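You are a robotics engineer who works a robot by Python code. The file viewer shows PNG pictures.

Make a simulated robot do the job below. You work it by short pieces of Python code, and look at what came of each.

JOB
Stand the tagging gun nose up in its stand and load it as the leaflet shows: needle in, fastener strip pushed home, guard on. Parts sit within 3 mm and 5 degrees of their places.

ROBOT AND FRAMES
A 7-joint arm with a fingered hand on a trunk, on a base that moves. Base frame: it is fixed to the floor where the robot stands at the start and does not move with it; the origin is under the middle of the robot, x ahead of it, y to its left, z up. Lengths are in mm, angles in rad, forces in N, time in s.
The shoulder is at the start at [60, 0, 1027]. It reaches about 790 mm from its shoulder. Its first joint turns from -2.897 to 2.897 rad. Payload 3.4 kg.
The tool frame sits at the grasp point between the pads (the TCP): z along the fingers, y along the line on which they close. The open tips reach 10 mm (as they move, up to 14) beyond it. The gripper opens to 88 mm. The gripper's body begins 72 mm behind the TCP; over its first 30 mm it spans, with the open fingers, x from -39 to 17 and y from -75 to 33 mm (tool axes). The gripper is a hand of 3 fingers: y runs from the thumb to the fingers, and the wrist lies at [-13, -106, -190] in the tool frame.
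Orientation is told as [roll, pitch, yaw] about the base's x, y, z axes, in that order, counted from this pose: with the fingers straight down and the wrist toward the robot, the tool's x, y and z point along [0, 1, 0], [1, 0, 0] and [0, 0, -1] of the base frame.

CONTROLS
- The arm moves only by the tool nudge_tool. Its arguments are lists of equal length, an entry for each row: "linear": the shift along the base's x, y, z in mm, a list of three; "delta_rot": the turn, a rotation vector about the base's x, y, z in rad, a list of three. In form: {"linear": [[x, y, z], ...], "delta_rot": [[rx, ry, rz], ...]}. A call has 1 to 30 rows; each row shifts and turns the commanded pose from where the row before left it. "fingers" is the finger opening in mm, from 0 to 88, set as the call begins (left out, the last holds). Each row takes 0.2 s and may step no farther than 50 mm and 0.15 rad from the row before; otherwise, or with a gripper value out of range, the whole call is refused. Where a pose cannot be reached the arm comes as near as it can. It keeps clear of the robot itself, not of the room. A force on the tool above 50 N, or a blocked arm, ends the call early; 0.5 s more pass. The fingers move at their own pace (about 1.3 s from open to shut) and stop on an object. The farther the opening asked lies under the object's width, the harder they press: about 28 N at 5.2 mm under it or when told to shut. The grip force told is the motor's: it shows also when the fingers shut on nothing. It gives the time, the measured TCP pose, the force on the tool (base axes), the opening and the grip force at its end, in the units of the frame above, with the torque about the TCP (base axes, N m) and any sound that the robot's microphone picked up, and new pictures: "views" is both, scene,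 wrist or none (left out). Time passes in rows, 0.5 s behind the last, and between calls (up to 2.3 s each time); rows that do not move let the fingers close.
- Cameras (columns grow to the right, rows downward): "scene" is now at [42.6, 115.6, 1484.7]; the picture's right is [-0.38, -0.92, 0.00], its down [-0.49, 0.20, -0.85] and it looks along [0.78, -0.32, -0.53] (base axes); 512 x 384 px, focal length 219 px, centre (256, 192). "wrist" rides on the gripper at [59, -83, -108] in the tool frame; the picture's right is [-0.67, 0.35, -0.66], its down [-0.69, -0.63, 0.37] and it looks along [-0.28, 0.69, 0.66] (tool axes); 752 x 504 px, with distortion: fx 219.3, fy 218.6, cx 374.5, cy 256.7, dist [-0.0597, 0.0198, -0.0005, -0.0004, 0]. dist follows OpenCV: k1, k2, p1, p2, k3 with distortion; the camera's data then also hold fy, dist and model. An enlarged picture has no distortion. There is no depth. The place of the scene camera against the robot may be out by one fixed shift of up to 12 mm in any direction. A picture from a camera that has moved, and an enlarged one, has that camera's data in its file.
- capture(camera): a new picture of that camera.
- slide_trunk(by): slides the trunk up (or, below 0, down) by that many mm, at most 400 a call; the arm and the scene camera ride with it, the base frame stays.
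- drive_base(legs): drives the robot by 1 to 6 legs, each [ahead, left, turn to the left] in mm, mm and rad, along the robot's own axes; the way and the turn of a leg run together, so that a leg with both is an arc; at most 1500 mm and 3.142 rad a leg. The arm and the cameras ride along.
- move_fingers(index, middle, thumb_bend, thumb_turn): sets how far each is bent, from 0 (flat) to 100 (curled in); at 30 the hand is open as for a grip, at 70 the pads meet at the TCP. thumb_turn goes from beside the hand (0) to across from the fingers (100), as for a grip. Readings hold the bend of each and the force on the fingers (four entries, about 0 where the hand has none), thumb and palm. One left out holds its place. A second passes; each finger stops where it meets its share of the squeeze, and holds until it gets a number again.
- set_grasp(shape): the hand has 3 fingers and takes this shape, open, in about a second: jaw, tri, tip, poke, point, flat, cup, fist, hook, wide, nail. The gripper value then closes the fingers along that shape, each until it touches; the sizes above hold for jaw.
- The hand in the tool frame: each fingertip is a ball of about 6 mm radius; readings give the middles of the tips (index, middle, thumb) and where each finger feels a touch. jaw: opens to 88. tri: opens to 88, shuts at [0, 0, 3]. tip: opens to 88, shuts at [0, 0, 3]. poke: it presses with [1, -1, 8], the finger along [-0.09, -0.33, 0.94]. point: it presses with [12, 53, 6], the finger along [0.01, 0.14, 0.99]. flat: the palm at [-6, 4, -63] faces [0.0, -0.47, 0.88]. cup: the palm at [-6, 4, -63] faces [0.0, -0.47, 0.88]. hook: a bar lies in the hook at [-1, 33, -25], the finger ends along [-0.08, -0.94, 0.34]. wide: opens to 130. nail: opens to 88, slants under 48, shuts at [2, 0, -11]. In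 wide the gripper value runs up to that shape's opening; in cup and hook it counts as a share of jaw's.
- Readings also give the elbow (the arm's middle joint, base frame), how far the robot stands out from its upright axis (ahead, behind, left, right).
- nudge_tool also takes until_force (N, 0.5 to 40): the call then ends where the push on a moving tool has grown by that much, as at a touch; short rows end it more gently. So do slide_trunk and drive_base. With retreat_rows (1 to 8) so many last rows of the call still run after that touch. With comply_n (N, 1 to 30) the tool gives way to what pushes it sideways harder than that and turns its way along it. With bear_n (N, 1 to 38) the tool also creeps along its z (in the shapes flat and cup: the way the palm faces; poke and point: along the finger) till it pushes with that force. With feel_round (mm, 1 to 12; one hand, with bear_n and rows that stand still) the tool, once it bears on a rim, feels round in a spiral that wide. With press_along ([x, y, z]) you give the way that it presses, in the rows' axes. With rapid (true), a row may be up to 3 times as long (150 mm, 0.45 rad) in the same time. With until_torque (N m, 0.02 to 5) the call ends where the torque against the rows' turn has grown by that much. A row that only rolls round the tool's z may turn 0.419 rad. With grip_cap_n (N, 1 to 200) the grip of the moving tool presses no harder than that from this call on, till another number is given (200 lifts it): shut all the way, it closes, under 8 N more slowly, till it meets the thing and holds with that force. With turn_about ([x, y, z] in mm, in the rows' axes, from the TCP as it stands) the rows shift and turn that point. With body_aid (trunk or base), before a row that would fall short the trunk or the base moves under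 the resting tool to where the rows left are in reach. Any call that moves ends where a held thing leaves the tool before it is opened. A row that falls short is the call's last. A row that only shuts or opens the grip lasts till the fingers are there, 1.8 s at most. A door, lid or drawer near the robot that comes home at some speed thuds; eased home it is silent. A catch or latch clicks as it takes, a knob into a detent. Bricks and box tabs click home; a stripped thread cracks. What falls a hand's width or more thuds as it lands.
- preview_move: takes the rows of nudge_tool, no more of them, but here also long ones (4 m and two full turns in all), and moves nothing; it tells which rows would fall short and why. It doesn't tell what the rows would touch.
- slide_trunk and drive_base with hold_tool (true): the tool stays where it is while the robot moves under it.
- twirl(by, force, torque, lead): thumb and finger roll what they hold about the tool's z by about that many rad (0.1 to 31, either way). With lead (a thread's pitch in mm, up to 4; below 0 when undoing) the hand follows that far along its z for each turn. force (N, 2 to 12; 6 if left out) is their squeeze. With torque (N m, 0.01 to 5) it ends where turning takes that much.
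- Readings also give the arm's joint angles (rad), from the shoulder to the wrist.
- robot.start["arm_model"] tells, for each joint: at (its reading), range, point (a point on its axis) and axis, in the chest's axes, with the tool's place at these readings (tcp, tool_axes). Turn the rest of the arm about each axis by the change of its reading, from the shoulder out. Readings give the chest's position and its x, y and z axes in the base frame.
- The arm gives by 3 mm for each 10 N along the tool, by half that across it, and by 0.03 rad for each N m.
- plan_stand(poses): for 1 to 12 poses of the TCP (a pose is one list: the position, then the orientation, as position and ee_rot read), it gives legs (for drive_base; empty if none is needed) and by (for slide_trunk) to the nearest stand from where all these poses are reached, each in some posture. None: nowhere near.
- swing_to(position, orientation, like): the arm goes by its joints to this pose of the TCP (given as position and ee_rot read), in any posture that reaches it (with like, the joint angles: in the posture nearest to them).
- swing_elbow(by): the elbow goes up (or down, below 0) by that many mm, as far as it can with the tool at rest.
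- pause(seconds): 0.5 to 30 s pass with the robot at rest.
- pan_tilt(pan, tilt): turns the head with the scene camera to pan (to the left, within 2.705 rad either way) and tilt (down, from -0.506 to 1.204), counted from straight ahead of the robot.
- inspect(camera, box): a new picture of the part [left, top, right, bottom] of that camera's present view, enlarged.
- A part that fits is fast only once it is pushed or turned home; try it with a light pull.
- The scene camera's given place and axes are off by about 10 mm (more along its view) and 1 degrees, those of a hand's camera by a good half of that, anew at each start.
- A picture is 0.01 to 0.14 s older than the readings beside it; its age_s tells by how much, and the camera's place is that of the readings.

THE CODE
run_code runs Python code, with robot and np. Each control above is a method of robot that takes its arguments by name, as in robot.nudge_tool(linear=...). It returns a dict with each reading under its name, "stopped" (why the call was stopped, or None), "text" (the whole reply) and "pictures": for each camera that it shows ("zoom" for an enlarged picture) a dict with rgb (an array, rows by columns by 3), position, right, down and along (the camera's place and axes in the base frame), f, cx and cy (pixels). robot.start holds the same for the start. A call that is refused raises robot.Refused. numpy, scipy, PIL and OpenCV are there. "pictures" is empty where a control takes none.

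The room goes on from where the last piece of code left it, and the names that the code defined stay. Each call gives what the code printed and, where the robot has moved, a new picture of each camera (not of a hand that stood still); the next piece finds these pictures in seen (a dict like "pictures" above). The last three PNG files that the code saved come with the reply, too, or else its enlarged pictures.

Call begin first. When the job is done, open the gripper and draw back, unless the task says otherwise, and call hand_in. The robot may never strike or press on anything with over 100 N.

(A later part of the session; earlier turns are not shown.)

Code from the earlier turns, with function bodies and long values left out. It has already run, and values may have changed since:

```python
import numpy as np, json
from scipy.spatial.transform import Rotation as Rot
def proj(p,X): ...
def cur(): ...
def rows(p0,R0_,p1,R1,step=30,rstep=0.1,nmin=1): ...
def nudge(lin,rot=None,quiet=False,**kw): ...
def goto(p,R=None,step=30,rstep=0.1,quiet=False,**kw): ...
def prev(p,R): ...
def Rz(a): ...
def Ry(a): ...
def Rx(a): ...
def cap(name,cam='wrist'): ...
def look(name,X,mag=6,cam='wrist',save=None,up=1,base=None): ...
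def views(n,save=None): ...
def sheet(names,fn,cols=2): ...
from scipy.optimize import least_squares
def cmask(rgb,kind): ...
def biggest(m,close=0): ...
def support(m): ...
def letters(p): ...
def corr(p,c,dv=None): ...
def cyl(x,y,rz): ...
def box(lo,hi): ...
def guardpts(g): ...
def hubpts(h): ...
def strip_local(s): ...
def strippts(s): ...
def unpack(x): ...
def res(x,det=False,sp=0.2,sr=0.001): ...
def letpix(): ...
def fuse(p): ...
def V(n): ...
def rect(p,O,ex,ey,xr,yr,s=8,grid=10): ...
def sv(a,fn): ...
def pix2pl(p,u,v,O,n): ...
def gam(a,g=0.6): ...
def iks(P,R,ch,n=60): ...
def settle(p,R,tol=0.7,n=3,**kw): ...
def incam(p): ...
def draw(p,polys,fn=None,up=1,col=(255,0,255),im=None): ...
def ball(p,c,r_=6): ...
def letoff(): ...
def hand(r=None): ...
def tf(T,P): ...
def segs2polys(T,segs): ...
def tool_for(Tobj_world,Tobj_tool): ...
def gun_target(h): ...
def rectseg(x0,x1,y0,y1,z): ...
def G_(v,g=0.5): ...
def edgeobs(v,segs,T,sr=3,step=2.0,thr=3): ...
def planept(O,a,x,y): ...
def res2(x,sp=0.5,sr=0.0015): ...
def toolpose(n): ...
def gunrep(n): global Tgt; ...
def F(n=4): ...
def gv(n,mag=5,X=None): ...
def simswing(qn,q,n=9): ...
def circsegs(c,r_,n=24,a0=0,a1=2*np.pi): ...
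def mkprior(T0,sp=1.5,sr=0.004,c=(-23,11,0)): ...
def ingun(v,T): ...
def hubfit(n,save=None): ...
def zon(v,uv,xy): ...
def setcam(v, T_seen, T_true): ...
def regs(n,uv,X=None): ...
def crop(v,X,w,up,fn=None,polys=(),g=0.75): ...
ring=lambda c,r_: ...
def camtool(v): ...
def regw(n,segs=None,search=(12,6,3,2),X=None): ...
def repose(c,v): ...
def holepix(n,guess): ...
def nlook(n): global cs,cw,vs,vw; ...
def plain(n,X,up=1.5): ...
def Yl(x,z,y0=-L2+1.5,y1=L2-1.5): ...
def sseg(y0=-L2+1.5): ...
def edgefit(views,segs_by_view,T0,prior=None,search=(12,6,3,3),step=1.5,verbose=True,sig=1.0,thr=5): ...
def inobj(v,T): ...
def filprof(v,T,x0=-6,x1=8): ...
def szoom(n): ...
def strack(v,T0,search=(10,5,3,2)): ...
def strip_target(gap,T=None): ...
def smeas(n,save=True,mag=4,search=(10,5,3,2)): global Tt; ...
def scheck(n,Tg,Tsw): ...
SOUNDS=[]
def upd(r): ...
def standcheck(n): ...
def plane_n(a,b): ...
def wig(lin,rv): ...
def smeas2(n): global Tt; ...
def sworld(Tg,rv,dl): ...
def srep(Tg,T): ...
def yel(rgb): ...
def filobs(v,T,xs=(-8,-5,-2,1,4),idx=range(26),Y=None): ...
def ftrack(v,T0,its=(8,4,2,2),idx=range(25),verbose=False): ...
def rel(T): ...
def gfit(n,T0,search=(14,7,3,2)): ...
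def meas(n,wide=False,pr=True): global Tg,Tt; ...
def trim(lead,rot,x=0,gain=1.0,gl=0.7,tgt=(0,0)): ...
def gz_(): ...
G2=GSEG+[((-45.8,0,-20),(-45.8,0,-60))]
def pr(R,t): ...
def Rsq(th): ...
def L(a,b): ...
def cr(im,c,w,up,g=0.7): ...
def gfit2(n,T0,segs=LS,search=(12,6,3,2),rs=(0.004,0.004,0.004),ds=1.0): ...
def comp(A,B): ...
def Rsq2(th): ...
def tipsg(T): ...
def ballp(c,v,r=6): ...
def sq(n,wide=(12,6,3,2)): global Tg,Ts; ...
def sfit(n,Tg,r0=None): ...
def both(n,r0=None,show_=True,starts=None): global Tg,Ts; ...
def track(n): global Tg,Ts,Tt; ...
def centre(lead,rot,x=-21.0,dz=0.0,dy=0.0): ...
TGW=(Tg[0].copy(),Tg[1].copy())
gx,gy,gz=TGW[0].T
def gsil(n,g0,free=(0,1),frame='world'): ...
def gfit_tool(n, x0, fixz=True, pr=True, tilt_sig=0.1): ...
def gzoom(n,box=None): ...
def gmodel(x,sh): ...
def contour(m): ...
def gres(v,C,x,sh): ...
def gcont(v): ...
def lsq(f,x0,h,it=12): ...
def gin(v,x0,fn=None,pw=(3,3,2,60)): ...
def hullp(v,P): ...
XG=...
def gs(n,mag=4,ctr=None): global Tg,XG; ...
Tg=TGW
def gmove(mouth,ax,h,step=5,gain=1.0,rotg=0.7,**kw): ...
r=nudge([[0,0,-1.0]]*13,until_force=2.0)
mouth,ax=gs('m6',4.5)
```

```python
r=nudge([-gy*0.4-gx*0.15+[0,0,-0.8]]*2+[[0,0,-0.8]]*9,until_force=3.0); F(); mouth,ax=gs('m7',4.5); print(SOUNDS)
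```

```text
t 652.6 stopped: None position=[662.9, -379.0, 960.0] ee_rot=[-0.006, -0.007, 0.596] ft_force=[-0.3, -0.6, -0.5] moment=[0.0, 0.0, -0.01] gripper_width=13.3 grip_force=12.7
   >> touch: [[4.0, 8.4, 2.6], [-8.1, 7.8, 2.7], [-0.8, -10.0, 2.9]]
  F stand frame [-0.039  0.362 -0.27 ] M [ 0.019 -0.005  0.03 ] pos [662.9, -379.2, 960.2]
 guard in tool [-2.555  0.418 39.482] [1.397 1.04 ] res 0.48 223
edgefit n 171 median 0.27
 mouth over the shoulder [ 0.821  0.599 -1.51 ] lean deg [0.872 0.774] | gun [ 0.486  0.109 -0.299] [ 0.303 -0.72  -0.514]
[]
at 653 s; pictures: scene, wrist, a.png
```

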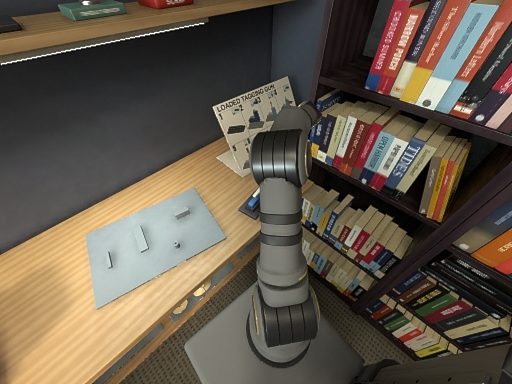

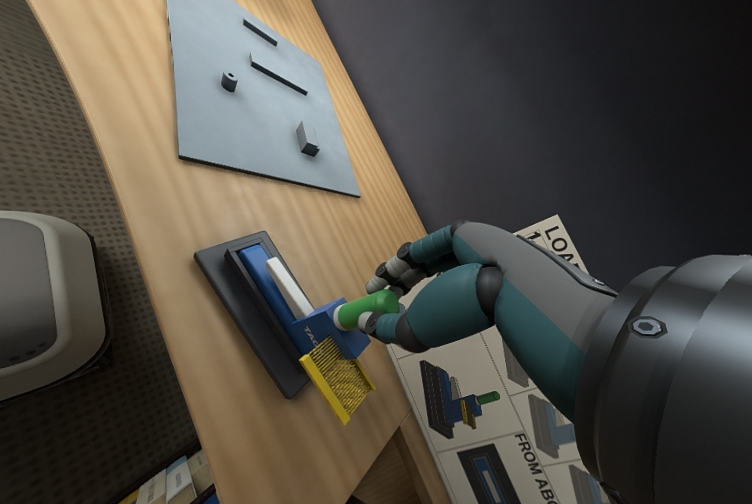

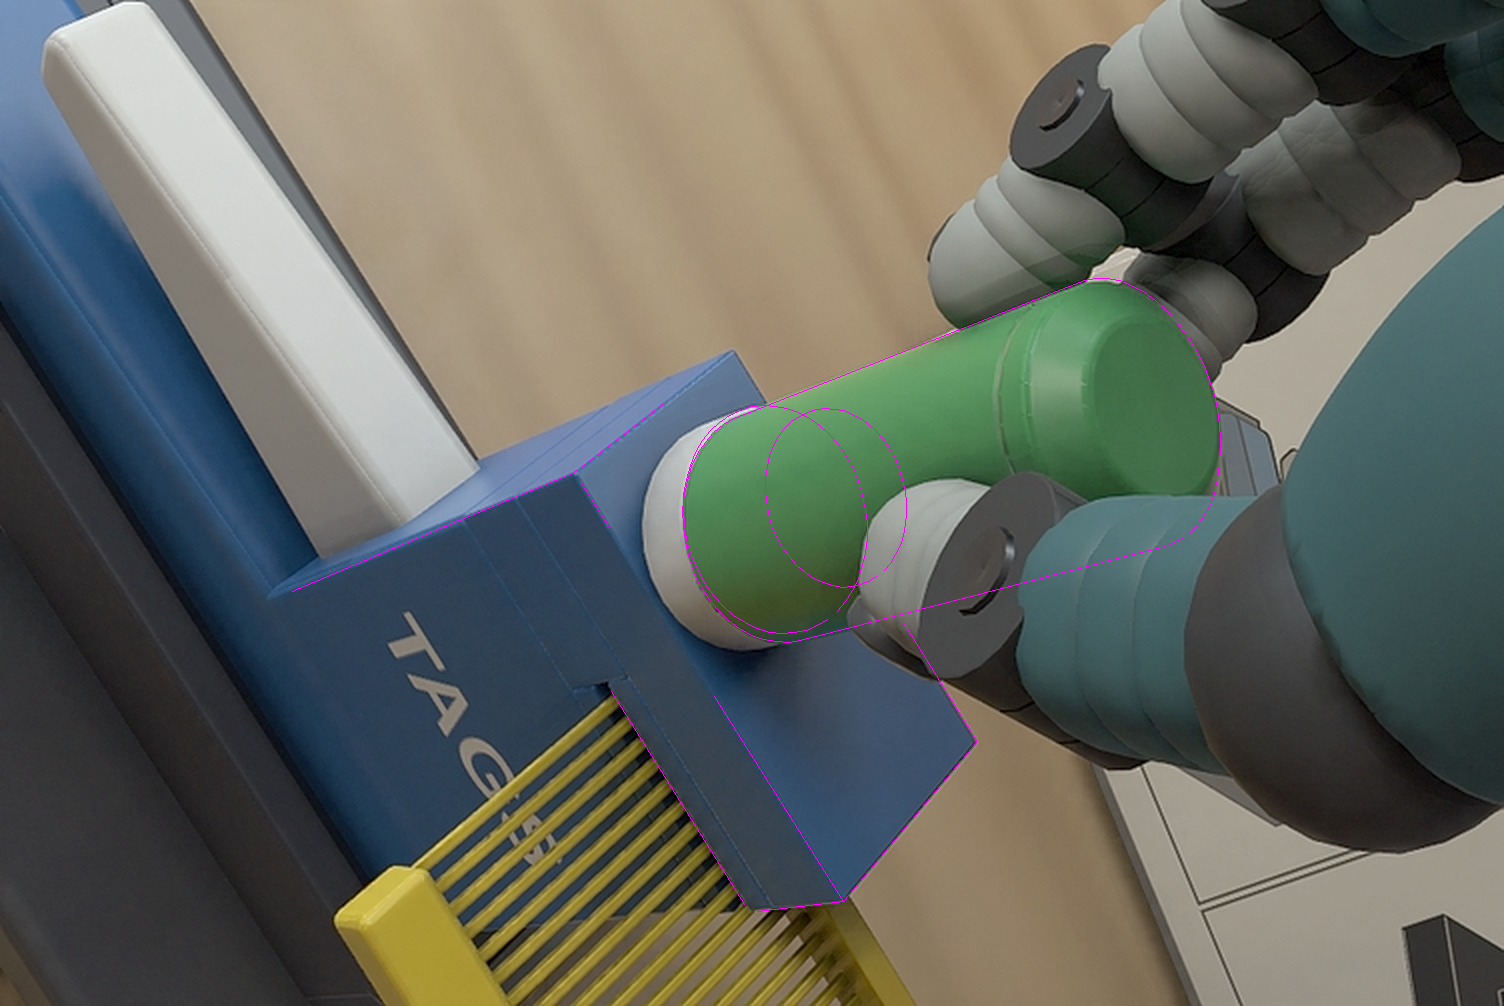

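```python
for i in range(10):
    r=nudge([[0,0,-0.35]]*2+[[0,0,0]]*3,quiet=True); f=np.array(r['mean force'])@TGW[0]
    print(i,'F',f.round(1),r['position'],r['finger forces'])
    if SOUNDS or f[2]>7.5 or r['stopped']: break
mouth,ax=gs('m8',4.5); print(SOUNDS)
```

```text
0 F [ 0.1  0.  -0.2] [662.9, -379.2, 960.2] [3.5, 8.8, 0.0, 0.0, 11.4, 0.0]
1 F [ 0.  -0.1  1.4] [662.9, -378.8, 959.6] [3.6, 8.9, 0.1, 0.0, 11.6, 0.0]
2 F [ 0.  -0.4  2.9] [664.0, -378.2, 959.6] [3.4, 8.8, 0.0, 0.0, 11.8, 0.1]
3 F [0.6 0.2 4.6] [663.7, -378.2, 959.3] [3.6, 9.1, 0.1, 0.0, 11.9, 0.0]
4 F [0.5 0.3 5.3] [663.5, -378.2, 959.2] [3.6, 9.4, 0.0, 0.0, 11.6, 0.0]
5 F [1.2 0.1 6.6] [663.3, -377.2, 958.5] [3.4, 9.5, 0.0, 0.1, 12.0, 0.1]
6 F [1.  0.3 6.9] [663.4, -377.2, 958.5] [3.3, 9.3, 0.1, 0.1, 12.1, 0.1]
7 F [0.7 0.2 7. ] [663.2, -377.3, 958.4] [3.5, 9.6, 0.1, 0.0, 12.0, 0.0]
8 F [1.1 0.5 7.1] [663.1, -377.3, 958.4] [3.5, 9.6, 0.0, 0.0, 11.9, 0.0]
9 F [0.8 0.4 7.3] [663.1, -377.3, 958.4] [3.7, 9.6, 0.0, 0.1, 12.0, 0.0]
 guard in tool [-2.997  0.247 38.397] [1.881 0.971] res 0.40 220
edgefit n 166 median 0.24
 mouth over the shoulder [ 0.749  0.671 -1.983] lean deg [0.538 1.321] | gun [-0.369  0.055 -0.399] [ 0.434 -0.749 -0.584]
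[]
at 664 s; pictures: scene, wrist, a.png
```

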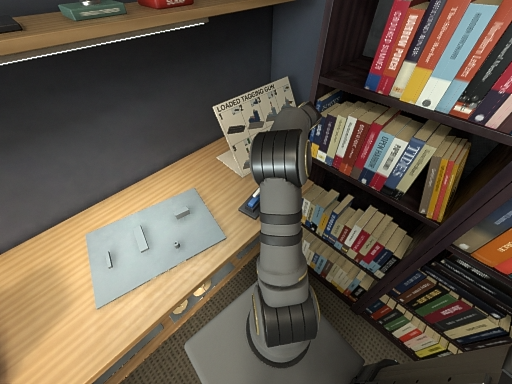

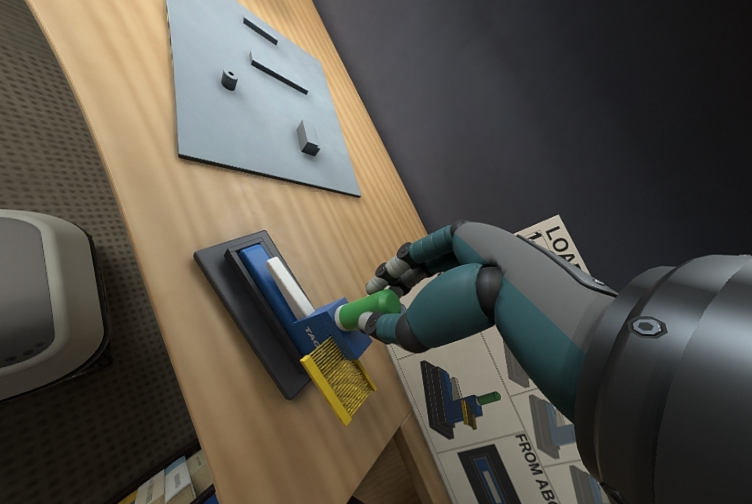

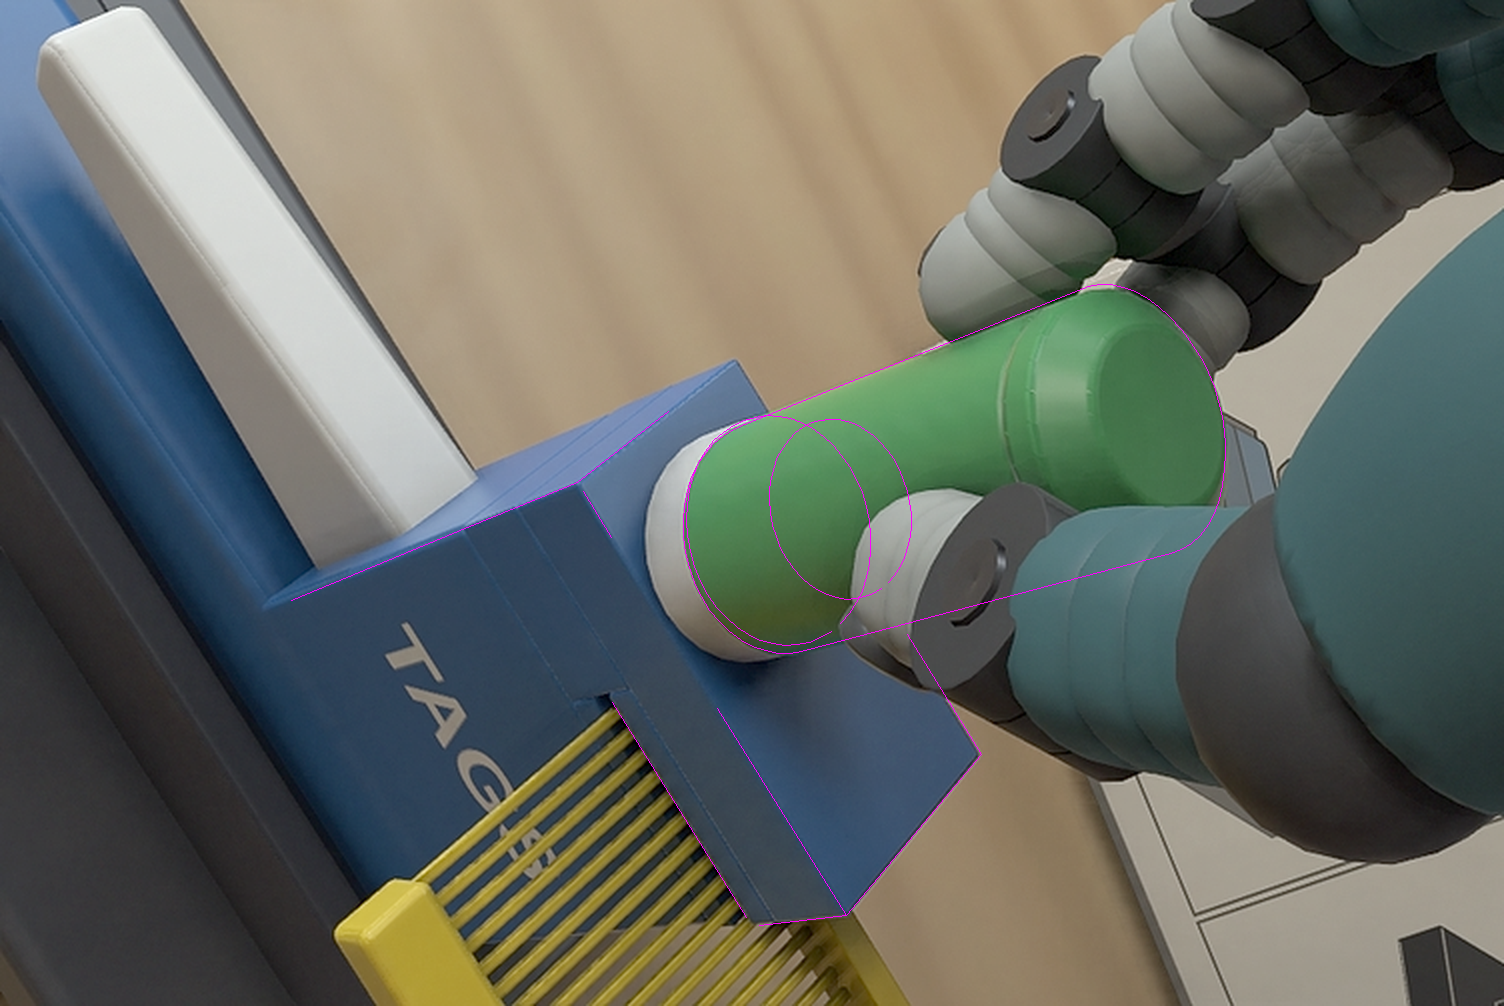

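```python
r=nudge([[0,0,0]]*4,fingers=0,grip_cap_n=20); print(r['mean force'])
for i in range(5):
    r=nudge([[0,0,-0.6]]*2+[[0,0,0]]*3,quiet=True); f=np.array(r['mean force'])@TGW[0]
    print(i,'F',f.round(1),r['position'],r['finger forces'])
    if SOUNDS or f[2]>13 or r['stopped']: break
mouth,ax=gs('m9',4.5); print(SOUNDS)
```

```text
t 665.3 stopped: None position=[662.8, -376.9, 958.2] ee_rot=[-0.01, -0.007, 0.596] ft_force=[0.8, -0.9, 7.5] moment=[-0.05, -0.02, 0.02] gripper_width=12.7 grip_force=20.0
   >> touch: [[2.9, 7.2, 2.5], [-7.6, 9.2, 3.4], [-0.6, -10.2, 3.7]]
[0.5, -0.64, 6.89]
   **  666.4 heard: snap
0 F [ 1.   0.8 11.1] [663.0, -378.4, 958.4] [6.9, 14.5, 0.1, 0.0, 18.5, 0.0]
 guard in tool [-3.484  0.257 37.683] [1.891 1.204] res 0.36 228
edgefit n 171 median 0.27
 mouth over the shoulder [ 0.675  0.815 -1.939] lean deg [0.64  1.294] | gun [ 0.187  0.268 -0.004] [ 0.508 -0.813 -0.619]
[(666.4, 'heard: snap')]
at 666 s; pictures: scene, wrist, a.png
```

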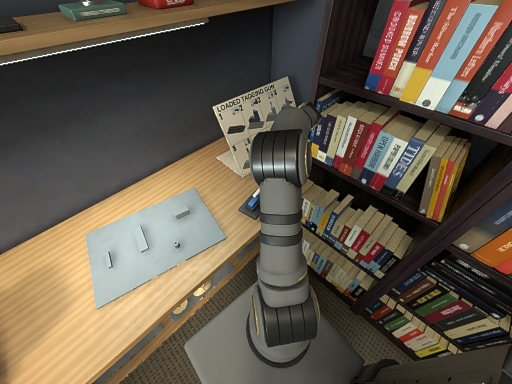

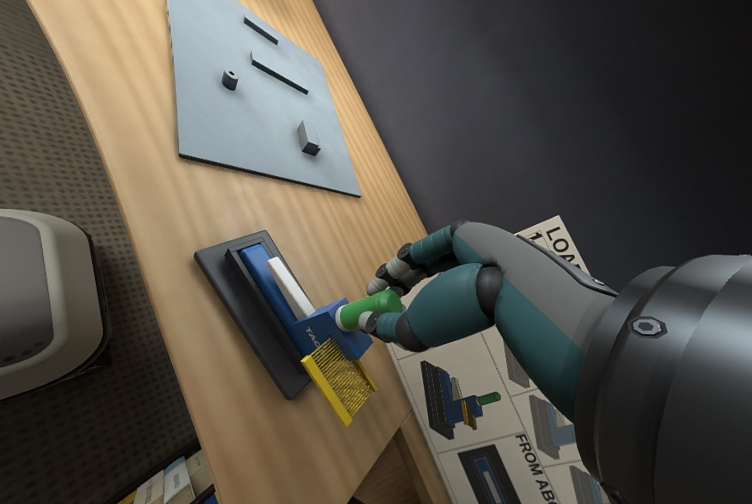

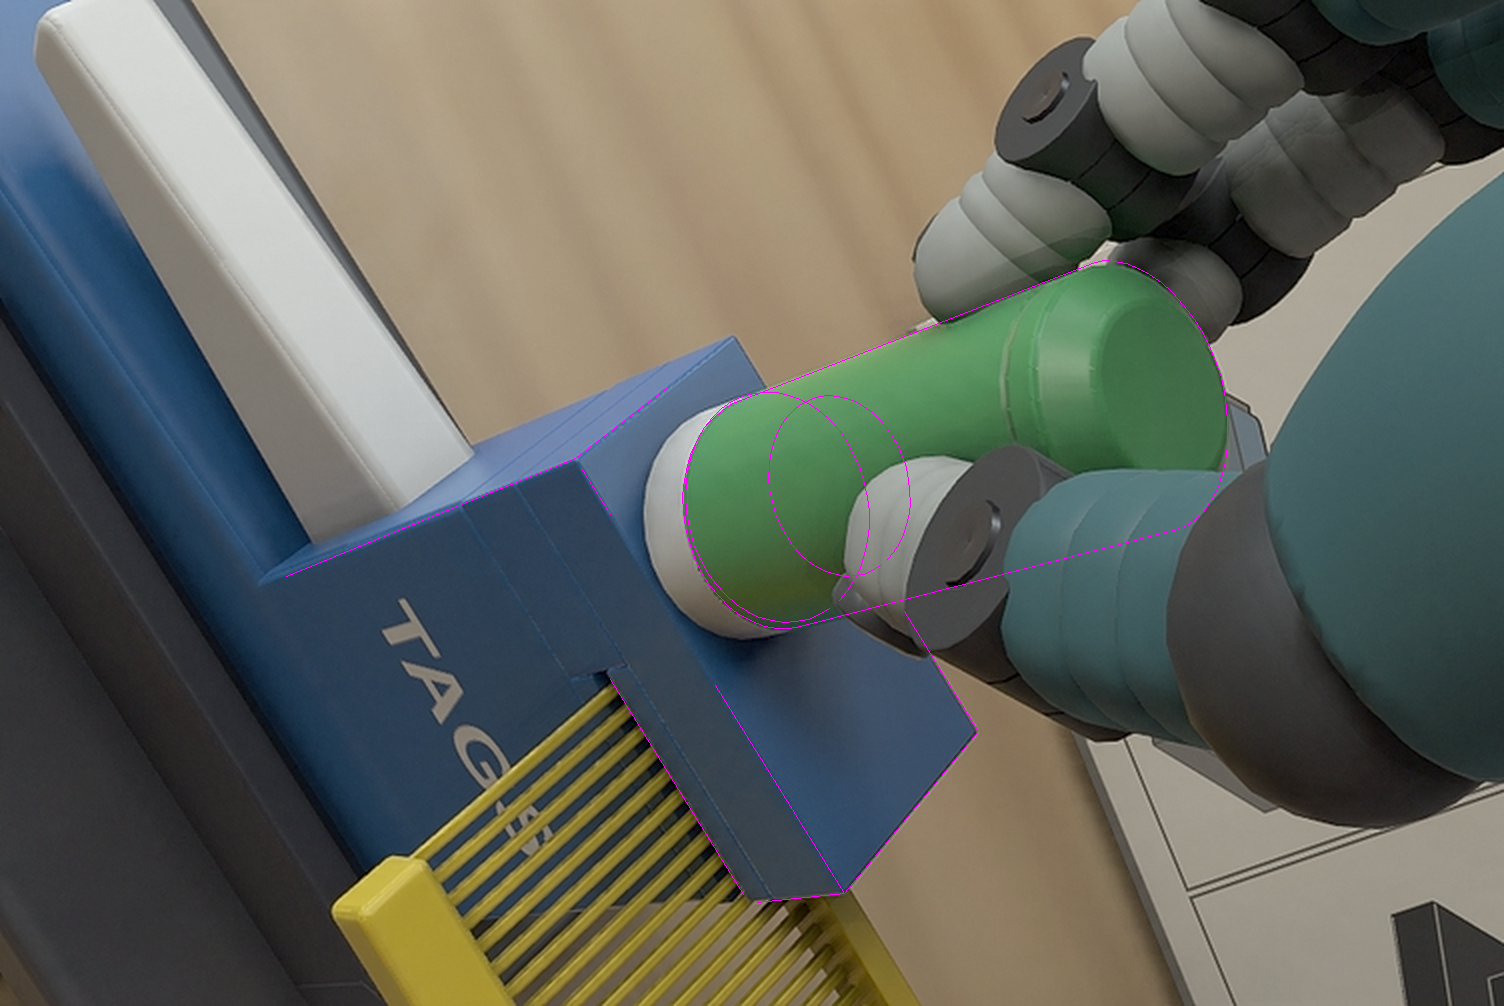

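```python
for i in range(14):
    r=nudge([[0,0,0.4]]*2+[[0,0,0]]*3,quiet=True); f=np.array(r['mean force'])@TGW[0]
    print(i,'F',f.round(1),r['position'])
    if f[2]<-3 or r['position'][2]>962.5 or r['stopped']: break
mouth,ax=gs('m10',4.5); print(SOUNDS)
```

```text
0 F [-0.2  0.2 11.2] [663.5, -378.6, 958.4]
1 F [0.  0.  9.6] [663.3, -377.8, 958.4]
2 F [0.7 0.6 7.3] [663.2, -377.8, 958.5]
3 F [0.6 0.3 7.5] [663.1, -377.8, 958.5]
4 F [-0.1 -0.2  5.5] [662.6, -377.1, 957.7]
5 F [ 1.3 -0.1  3.5] [662.8, -376.8, 957.9]
6 F [-0.6 -0.1  3.2] [662.4, -376.9, 958.2]
7 F [-0.3 -0.1  1.2] [662.7, -377.0, 958.9]
t 677.7 stopped: stopped in row 5: the held thing left the tool; the commanded pose is now the measured one position=[662.7, -377.3, 959.2] ee_rot=[-0.009, -0.008, 0.598] ft_force=[0.2, 0.2, -0.4] moment=[0.04, 0.0, 0.0] gripper_width=0.2 grip_force=5.6
8 F [-0.5 -0.3  0.6] [662.7, -377.3, 959.2]
 guard in tool [-3.771  0.423 37.551] [1.484 1.106] res 0.48 12
edgefit n 93 median 1.09
 mouth over the shoulder [-1.088  1.933 -0.408] lean deg [0.518 1.335] | gun [ 1.47  -1.372 -0.694] [ 0.796 -0.338 -1.037]
[(666.4, 'heard: snap')]
at 678 s; pictures: scene, wrist, a.png
```

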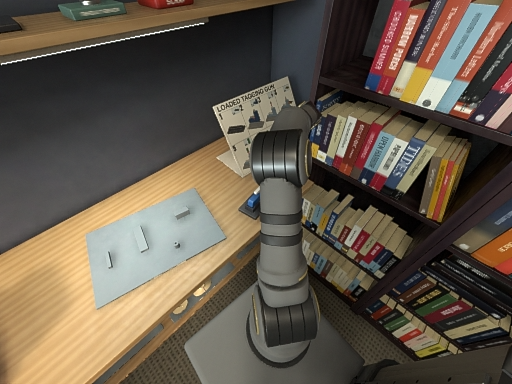

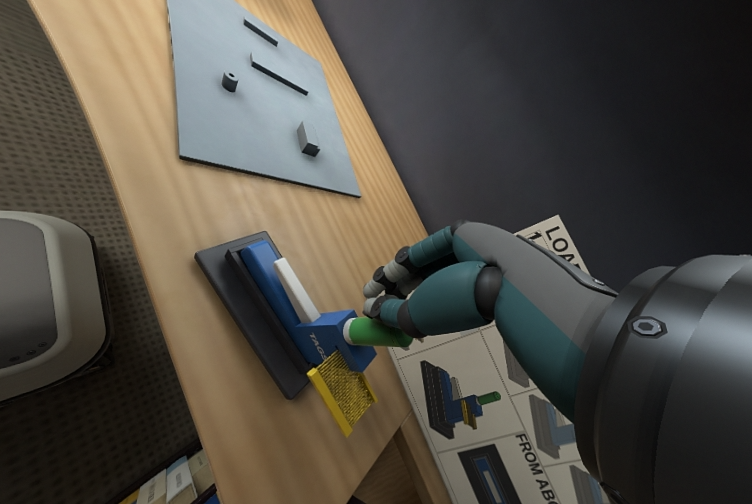

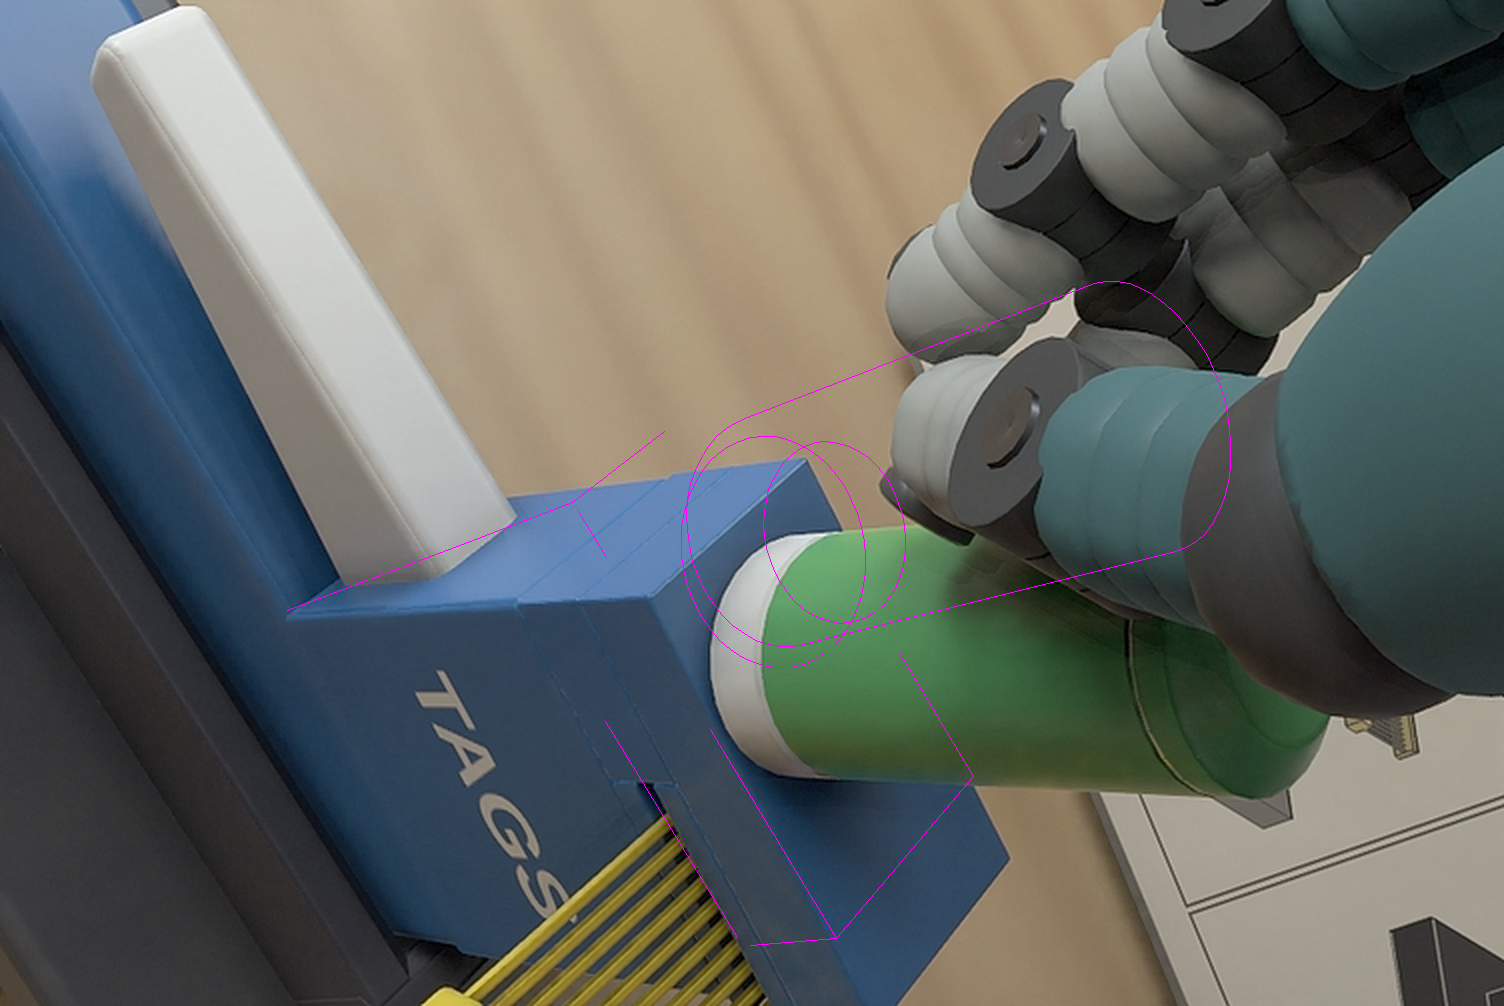

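```python
r=nudge([[0,0,0]]*3); hand(r); print(r['mean force'])
p=cap('m11'); z=look('m11w',tf(TGW,[-55,10,-50]),2.2,base=p,save='b.png',up=2); z=look('m11z',tf(TGW,[-10,5,-5]),3.5,base=p)
v=G_(V('m11z'),0.7)
def tilt(a,dx=0):
    piv=np.array([0,11,-101.7]); R=Rot.from_rotvec([0,a,0]).as_matrix(); return comp(TGW,(R,piv-R@piv+[dx,0,0]))
draw(v,segs2polys(tilt(0.15),G2),'a.png',up=2)
zs=look('m11s',tf(TGW,[-60,10,-70]),6,cam='scene',save='c.png',up=2)
```

```text
t 678.9 stopped: None position=[662.8, -377.2, 959.1] ee_rot=[-0.009, -0.008, 0.598] ft_force=[0.9, 0.1, -0.1] moment=[-0.02, 0.01, -0.01] gripper_width=0.2 grip_force=20.1
  tips [[8.8, 3.7, 3.2], [-8.1, -3.9, -0.7], [0.6, 4.1, -0.1]] forces [0.0, 0.0, 0.0, 0.0, 0.0, 0.0] bend [70.0, 74.0, 71.0, 100.0]
[0.2, 0.46, 0.15]
at 679 s; pictures: scene, wrist, b.png, a.png, c.png
```

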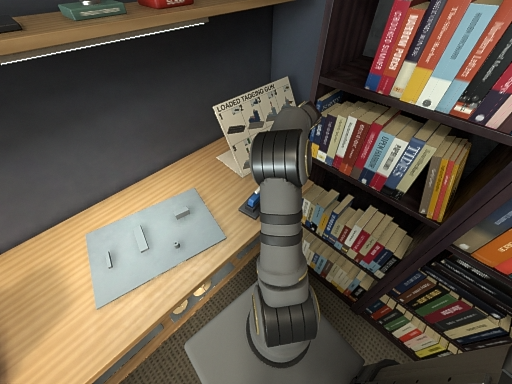

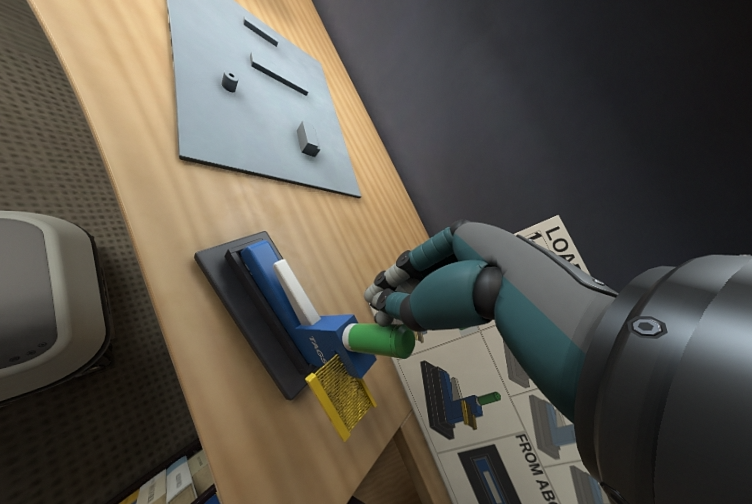

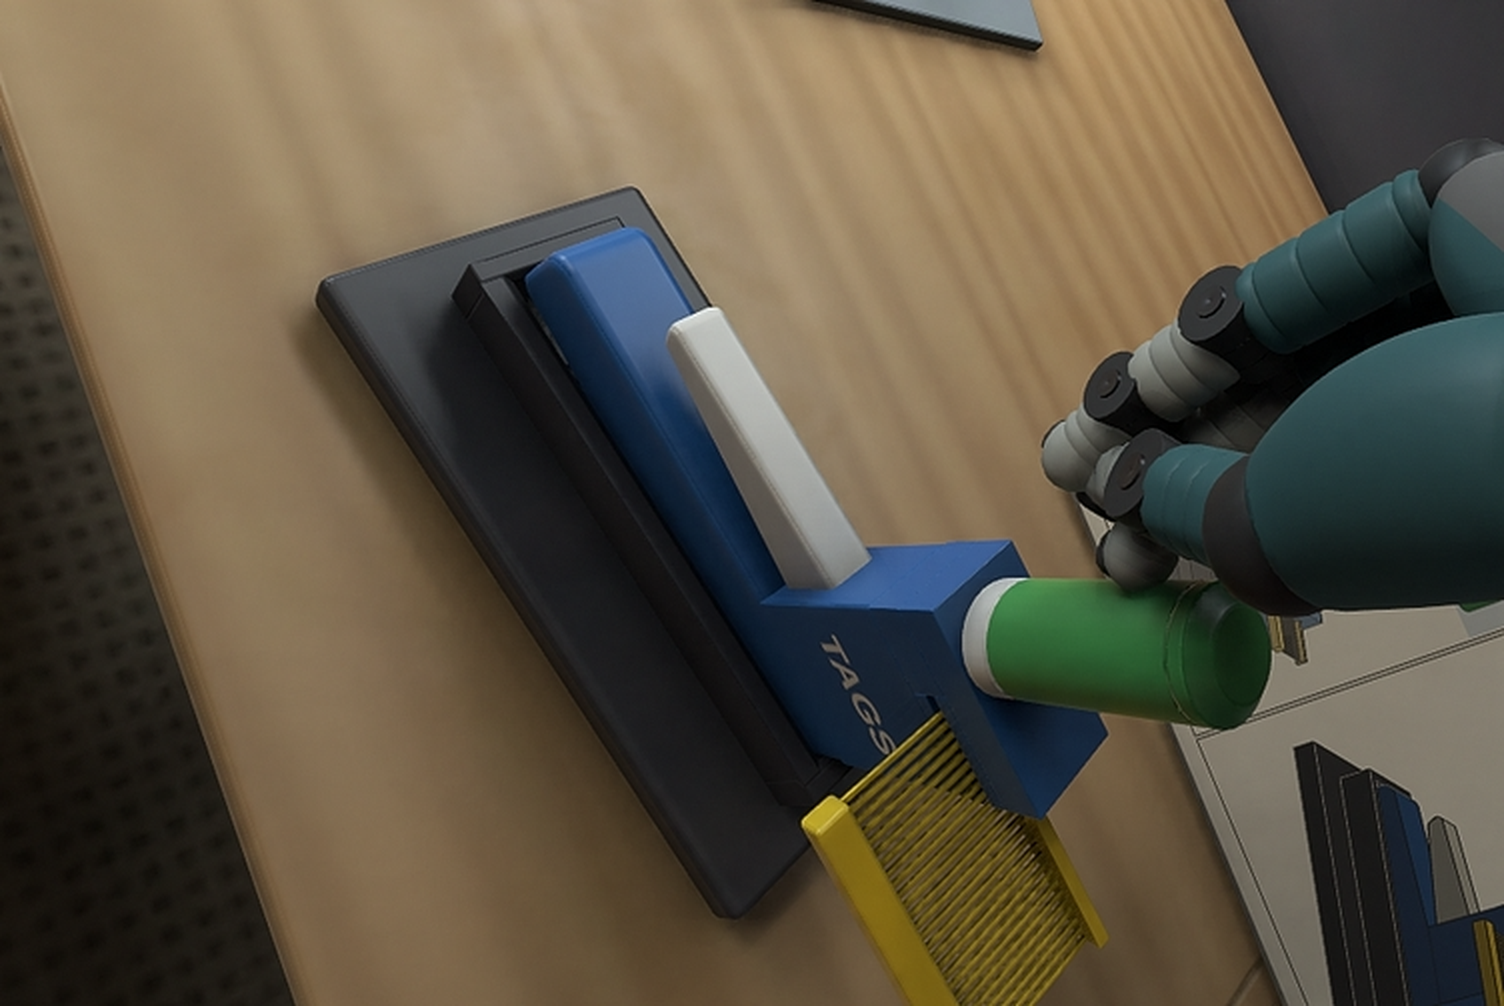

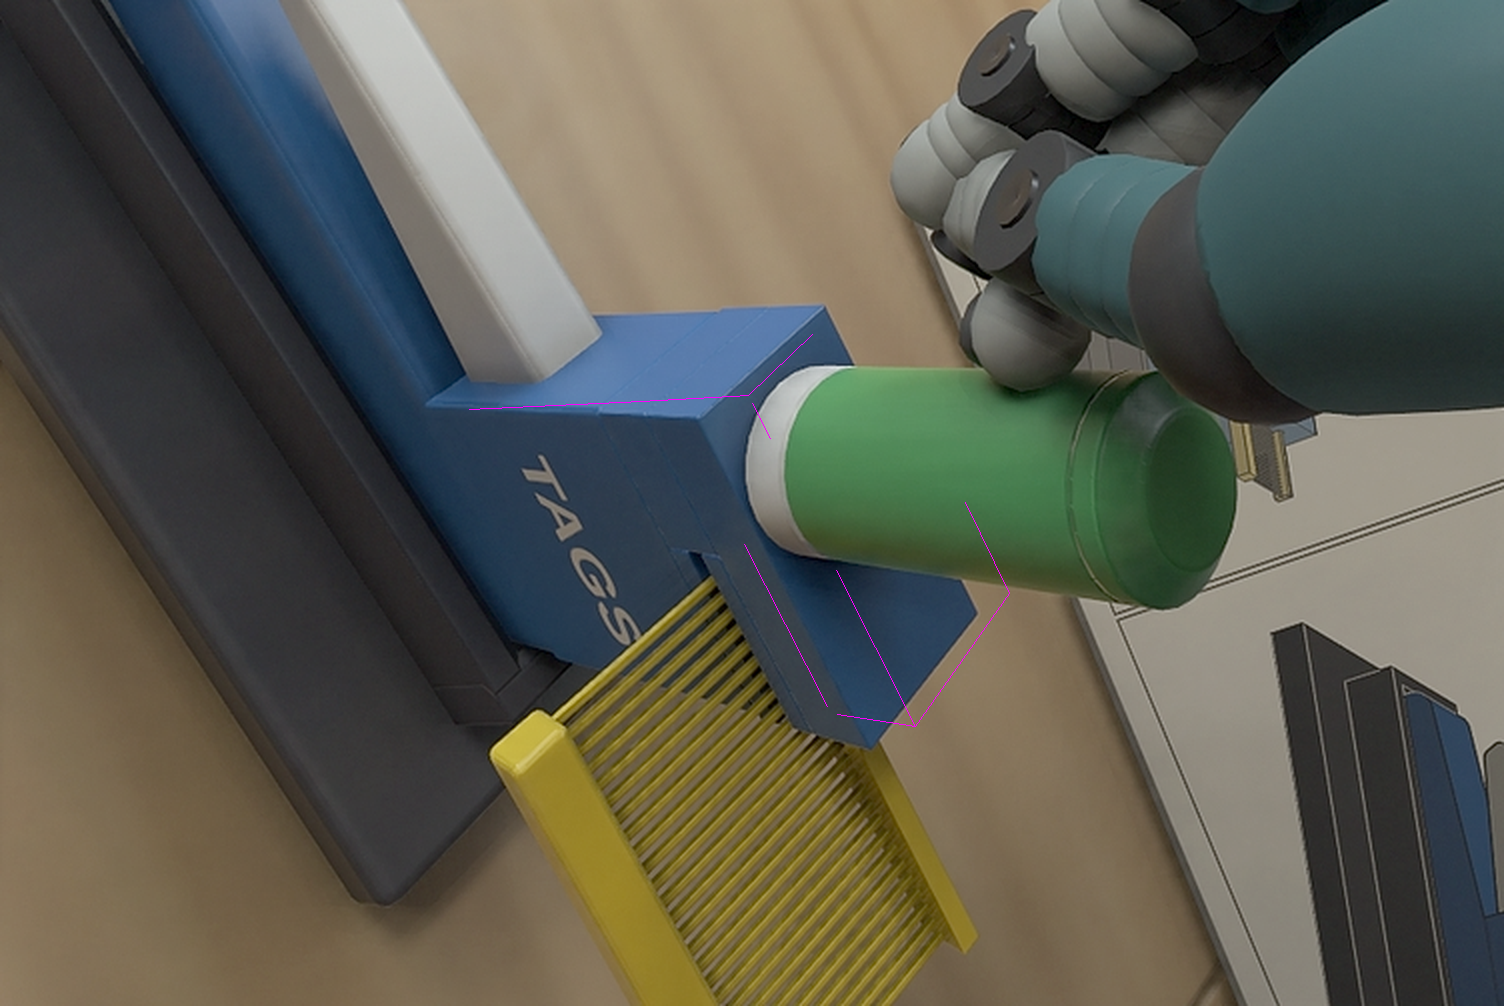

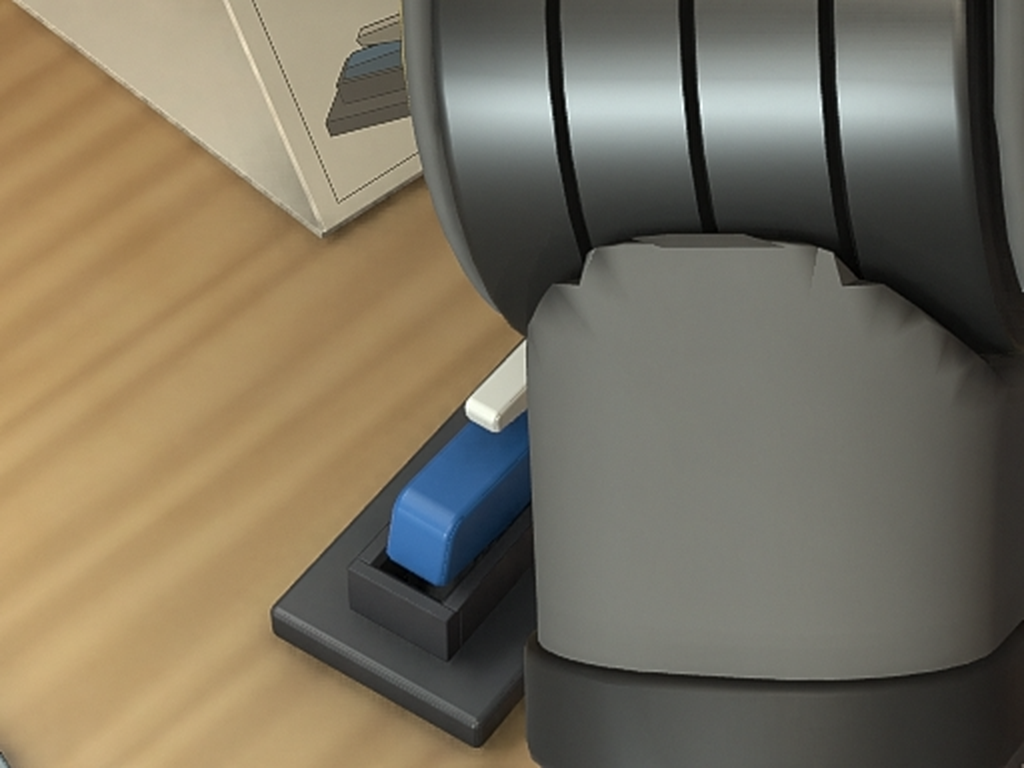

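```python
v=V('m11z'); P=np.array([[-45.8,0,.3],[-45.8,22,.3],[0,22,.3],[0,0,.3],[-45.8,0,-21]]); U=np.array([[700,418],[823,306],[976,614],[874,749],[600,413]])/2
def gp(x): 
    piv=np.array([0,11,-101.7]); R=Rot.from_rotvec(x[:3]).as_matrix(); return comp(TGW,(R,piv-R@piv+x[3:]))
s=least_squares(lambda x:np.r_[(proj(v,tf(gp(x),P))-U).ravel(),x[3:]/1.0],[0.05,0.15,0,0,0,0]); print(np.degrees(s.x[:3]),s.x[3:],np.abs(s.fun).max())
Tg=gp(s.x); Tg=gfit2('m11z',Tg,segs=G2[:1]+G2[2:],search=(6,3,2),rs=(0.02,0.02,0.02))
gc=tf(Tg,[-32.05,10.95,42]); print('guard axis at finger height',(gc-TGW[1])@TGW[0],'tips',tipsg(TGW),'handle end',(tf(Tg,[[-135,0,-101.7],[-135,22,-101.7],[0,11,-101.7]])-TGW[1])@TGW[0])
d=tf(TGW,[-32.05,10.95,42])-gc; d[2]=0; print(d@TGW[0])
r=nudge([d/24]*12+[[0,0,0]]*2,until_force=2); hand(r)
p=cap('m12'); z=look('m12w',tf(TGW,[-55,10,-50]),2.2,base=p,save='b.png',up=2); zs=look('m12s',tf(TGW,[-60,10,-70]),6,cam='scene',save='c.png',up=2)
```

```text
[ 2.966  8.265 -0.102] [-0.639  0.459 -1.856] 1.8556296198890148
edgefit n 142 median 0.23
guard axis at finger height [-11.198   3.27   43.098] tips [[-45.264  10.595  40.177]
 [-26.836   8.861  44.174]
 [-37.671  13.584  43.598]] handle end [[-135.111    1.098  -83.429]
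 [-134.99    23.053  -82.019]
 [  -1.664   12.678 -103.522]]
[-20.854   7.667   0.059]
t 682.1 stopped: None position=[662.7, -368.1, 959.5] ee_rot=[-0.009, -0.008, 0.598] ft_force=[-0.1, 0.0, 0.6] moment=[-0.03, 0.04, -0.01] gripper_width=0.2 grip_force=19.9
  tips [[3.8, 7.0, 3.6], [-8.3, -6.6, -1.7], [-1.2, 2.7, -0.8]] forces [0.1, 0.0, 0.1, 0.0, 0.1, 0.0] bend [67.0, 75.0, 70.0, 100.0]
at 682 s; pictures: scene, wrist, b.png, c.png
```

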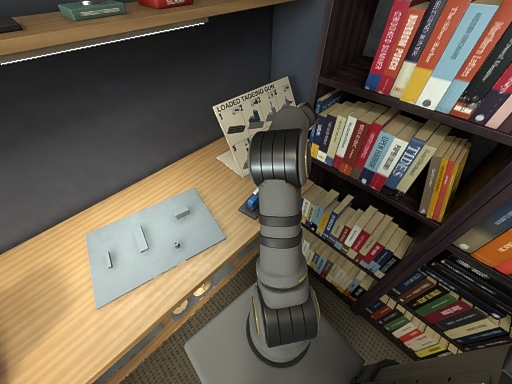

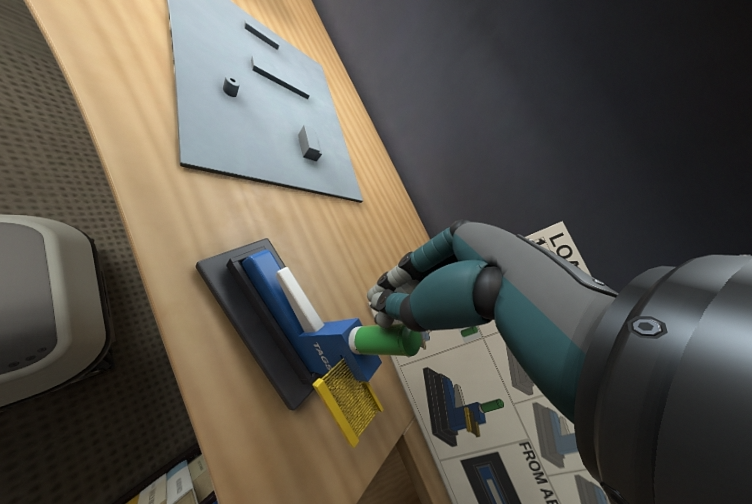

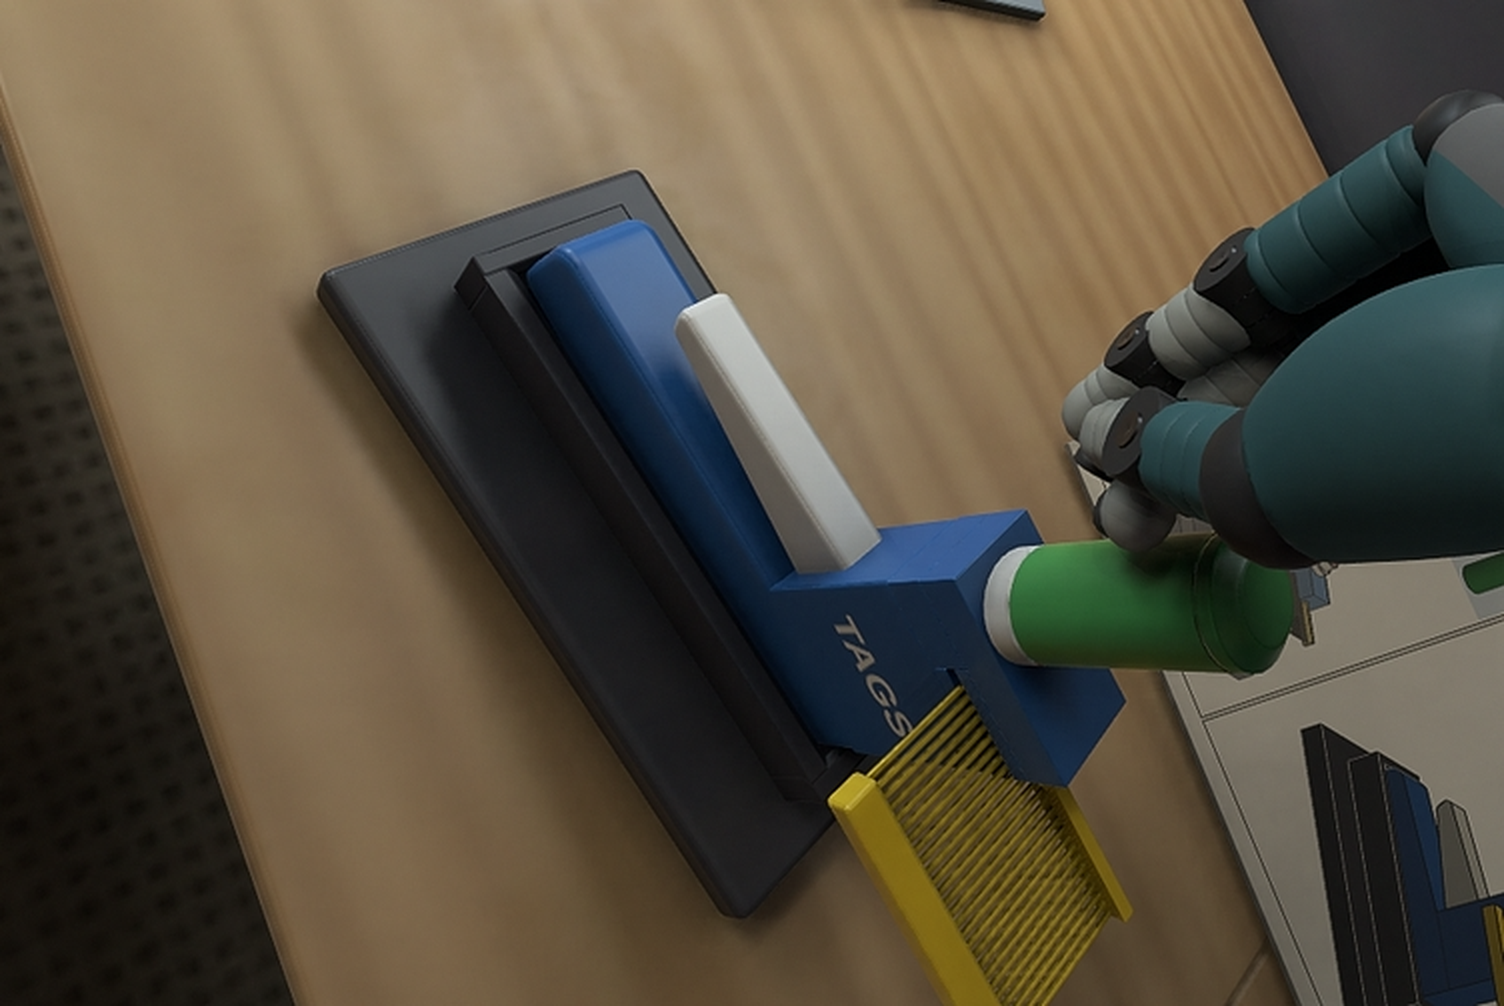

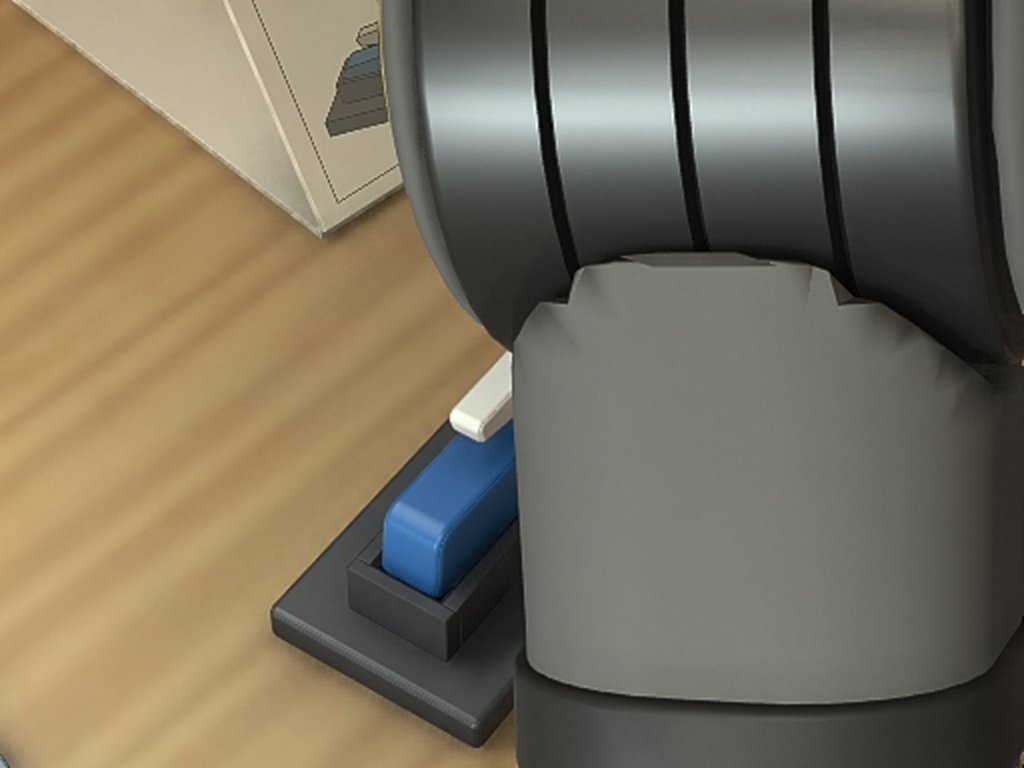

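```python
r=nudge([d/24]*20+[[0,0,0]]*2,until_force=2); hand(r)
p=cap('m13'); z=look('m13w',tf(TGW,[-55,10,-50]),2.2,base=p,save='b.png',up=2); zs=look('m13s',tf(TGW,[-60,10,-70]),6,cam='scene',save='c.png',up=2)
Tg=TGW; lead,rot=both('m14',starts=[[0.16,0.01,0]])
```

```text
t 686.7 stopped: None position=[666.9, -350.9, 957.3] ee_rot=[-0.009, -0.008, 0.598] ft_force=[0.5, -0.5, 0.5] moment=[-0.03, 0.03, 0.0] gripper_width=0.2 grip_force=20.0
  tips [[3.8, 7.0, 3.6], [-8.3, -6.6, -1.7], [-1.2, 2.7, -0.8]] forces [0.1, 0.0, 0.0, 0.1, 0.1, 0.1] bend [67.0, 75.0, 70.0, 100.0]
edgefit n 95 median 0.71
 gun [1.343 0.242 0.868] [ 0.947  0.472 -1.74 ] | strip lead [-25.704   0.181   0.342] rot [ 4.473  3.002 -0.513] total 5.4 score [140]
at 687 s; pictures: scene, wrist, b.png, c.png, a.png
```

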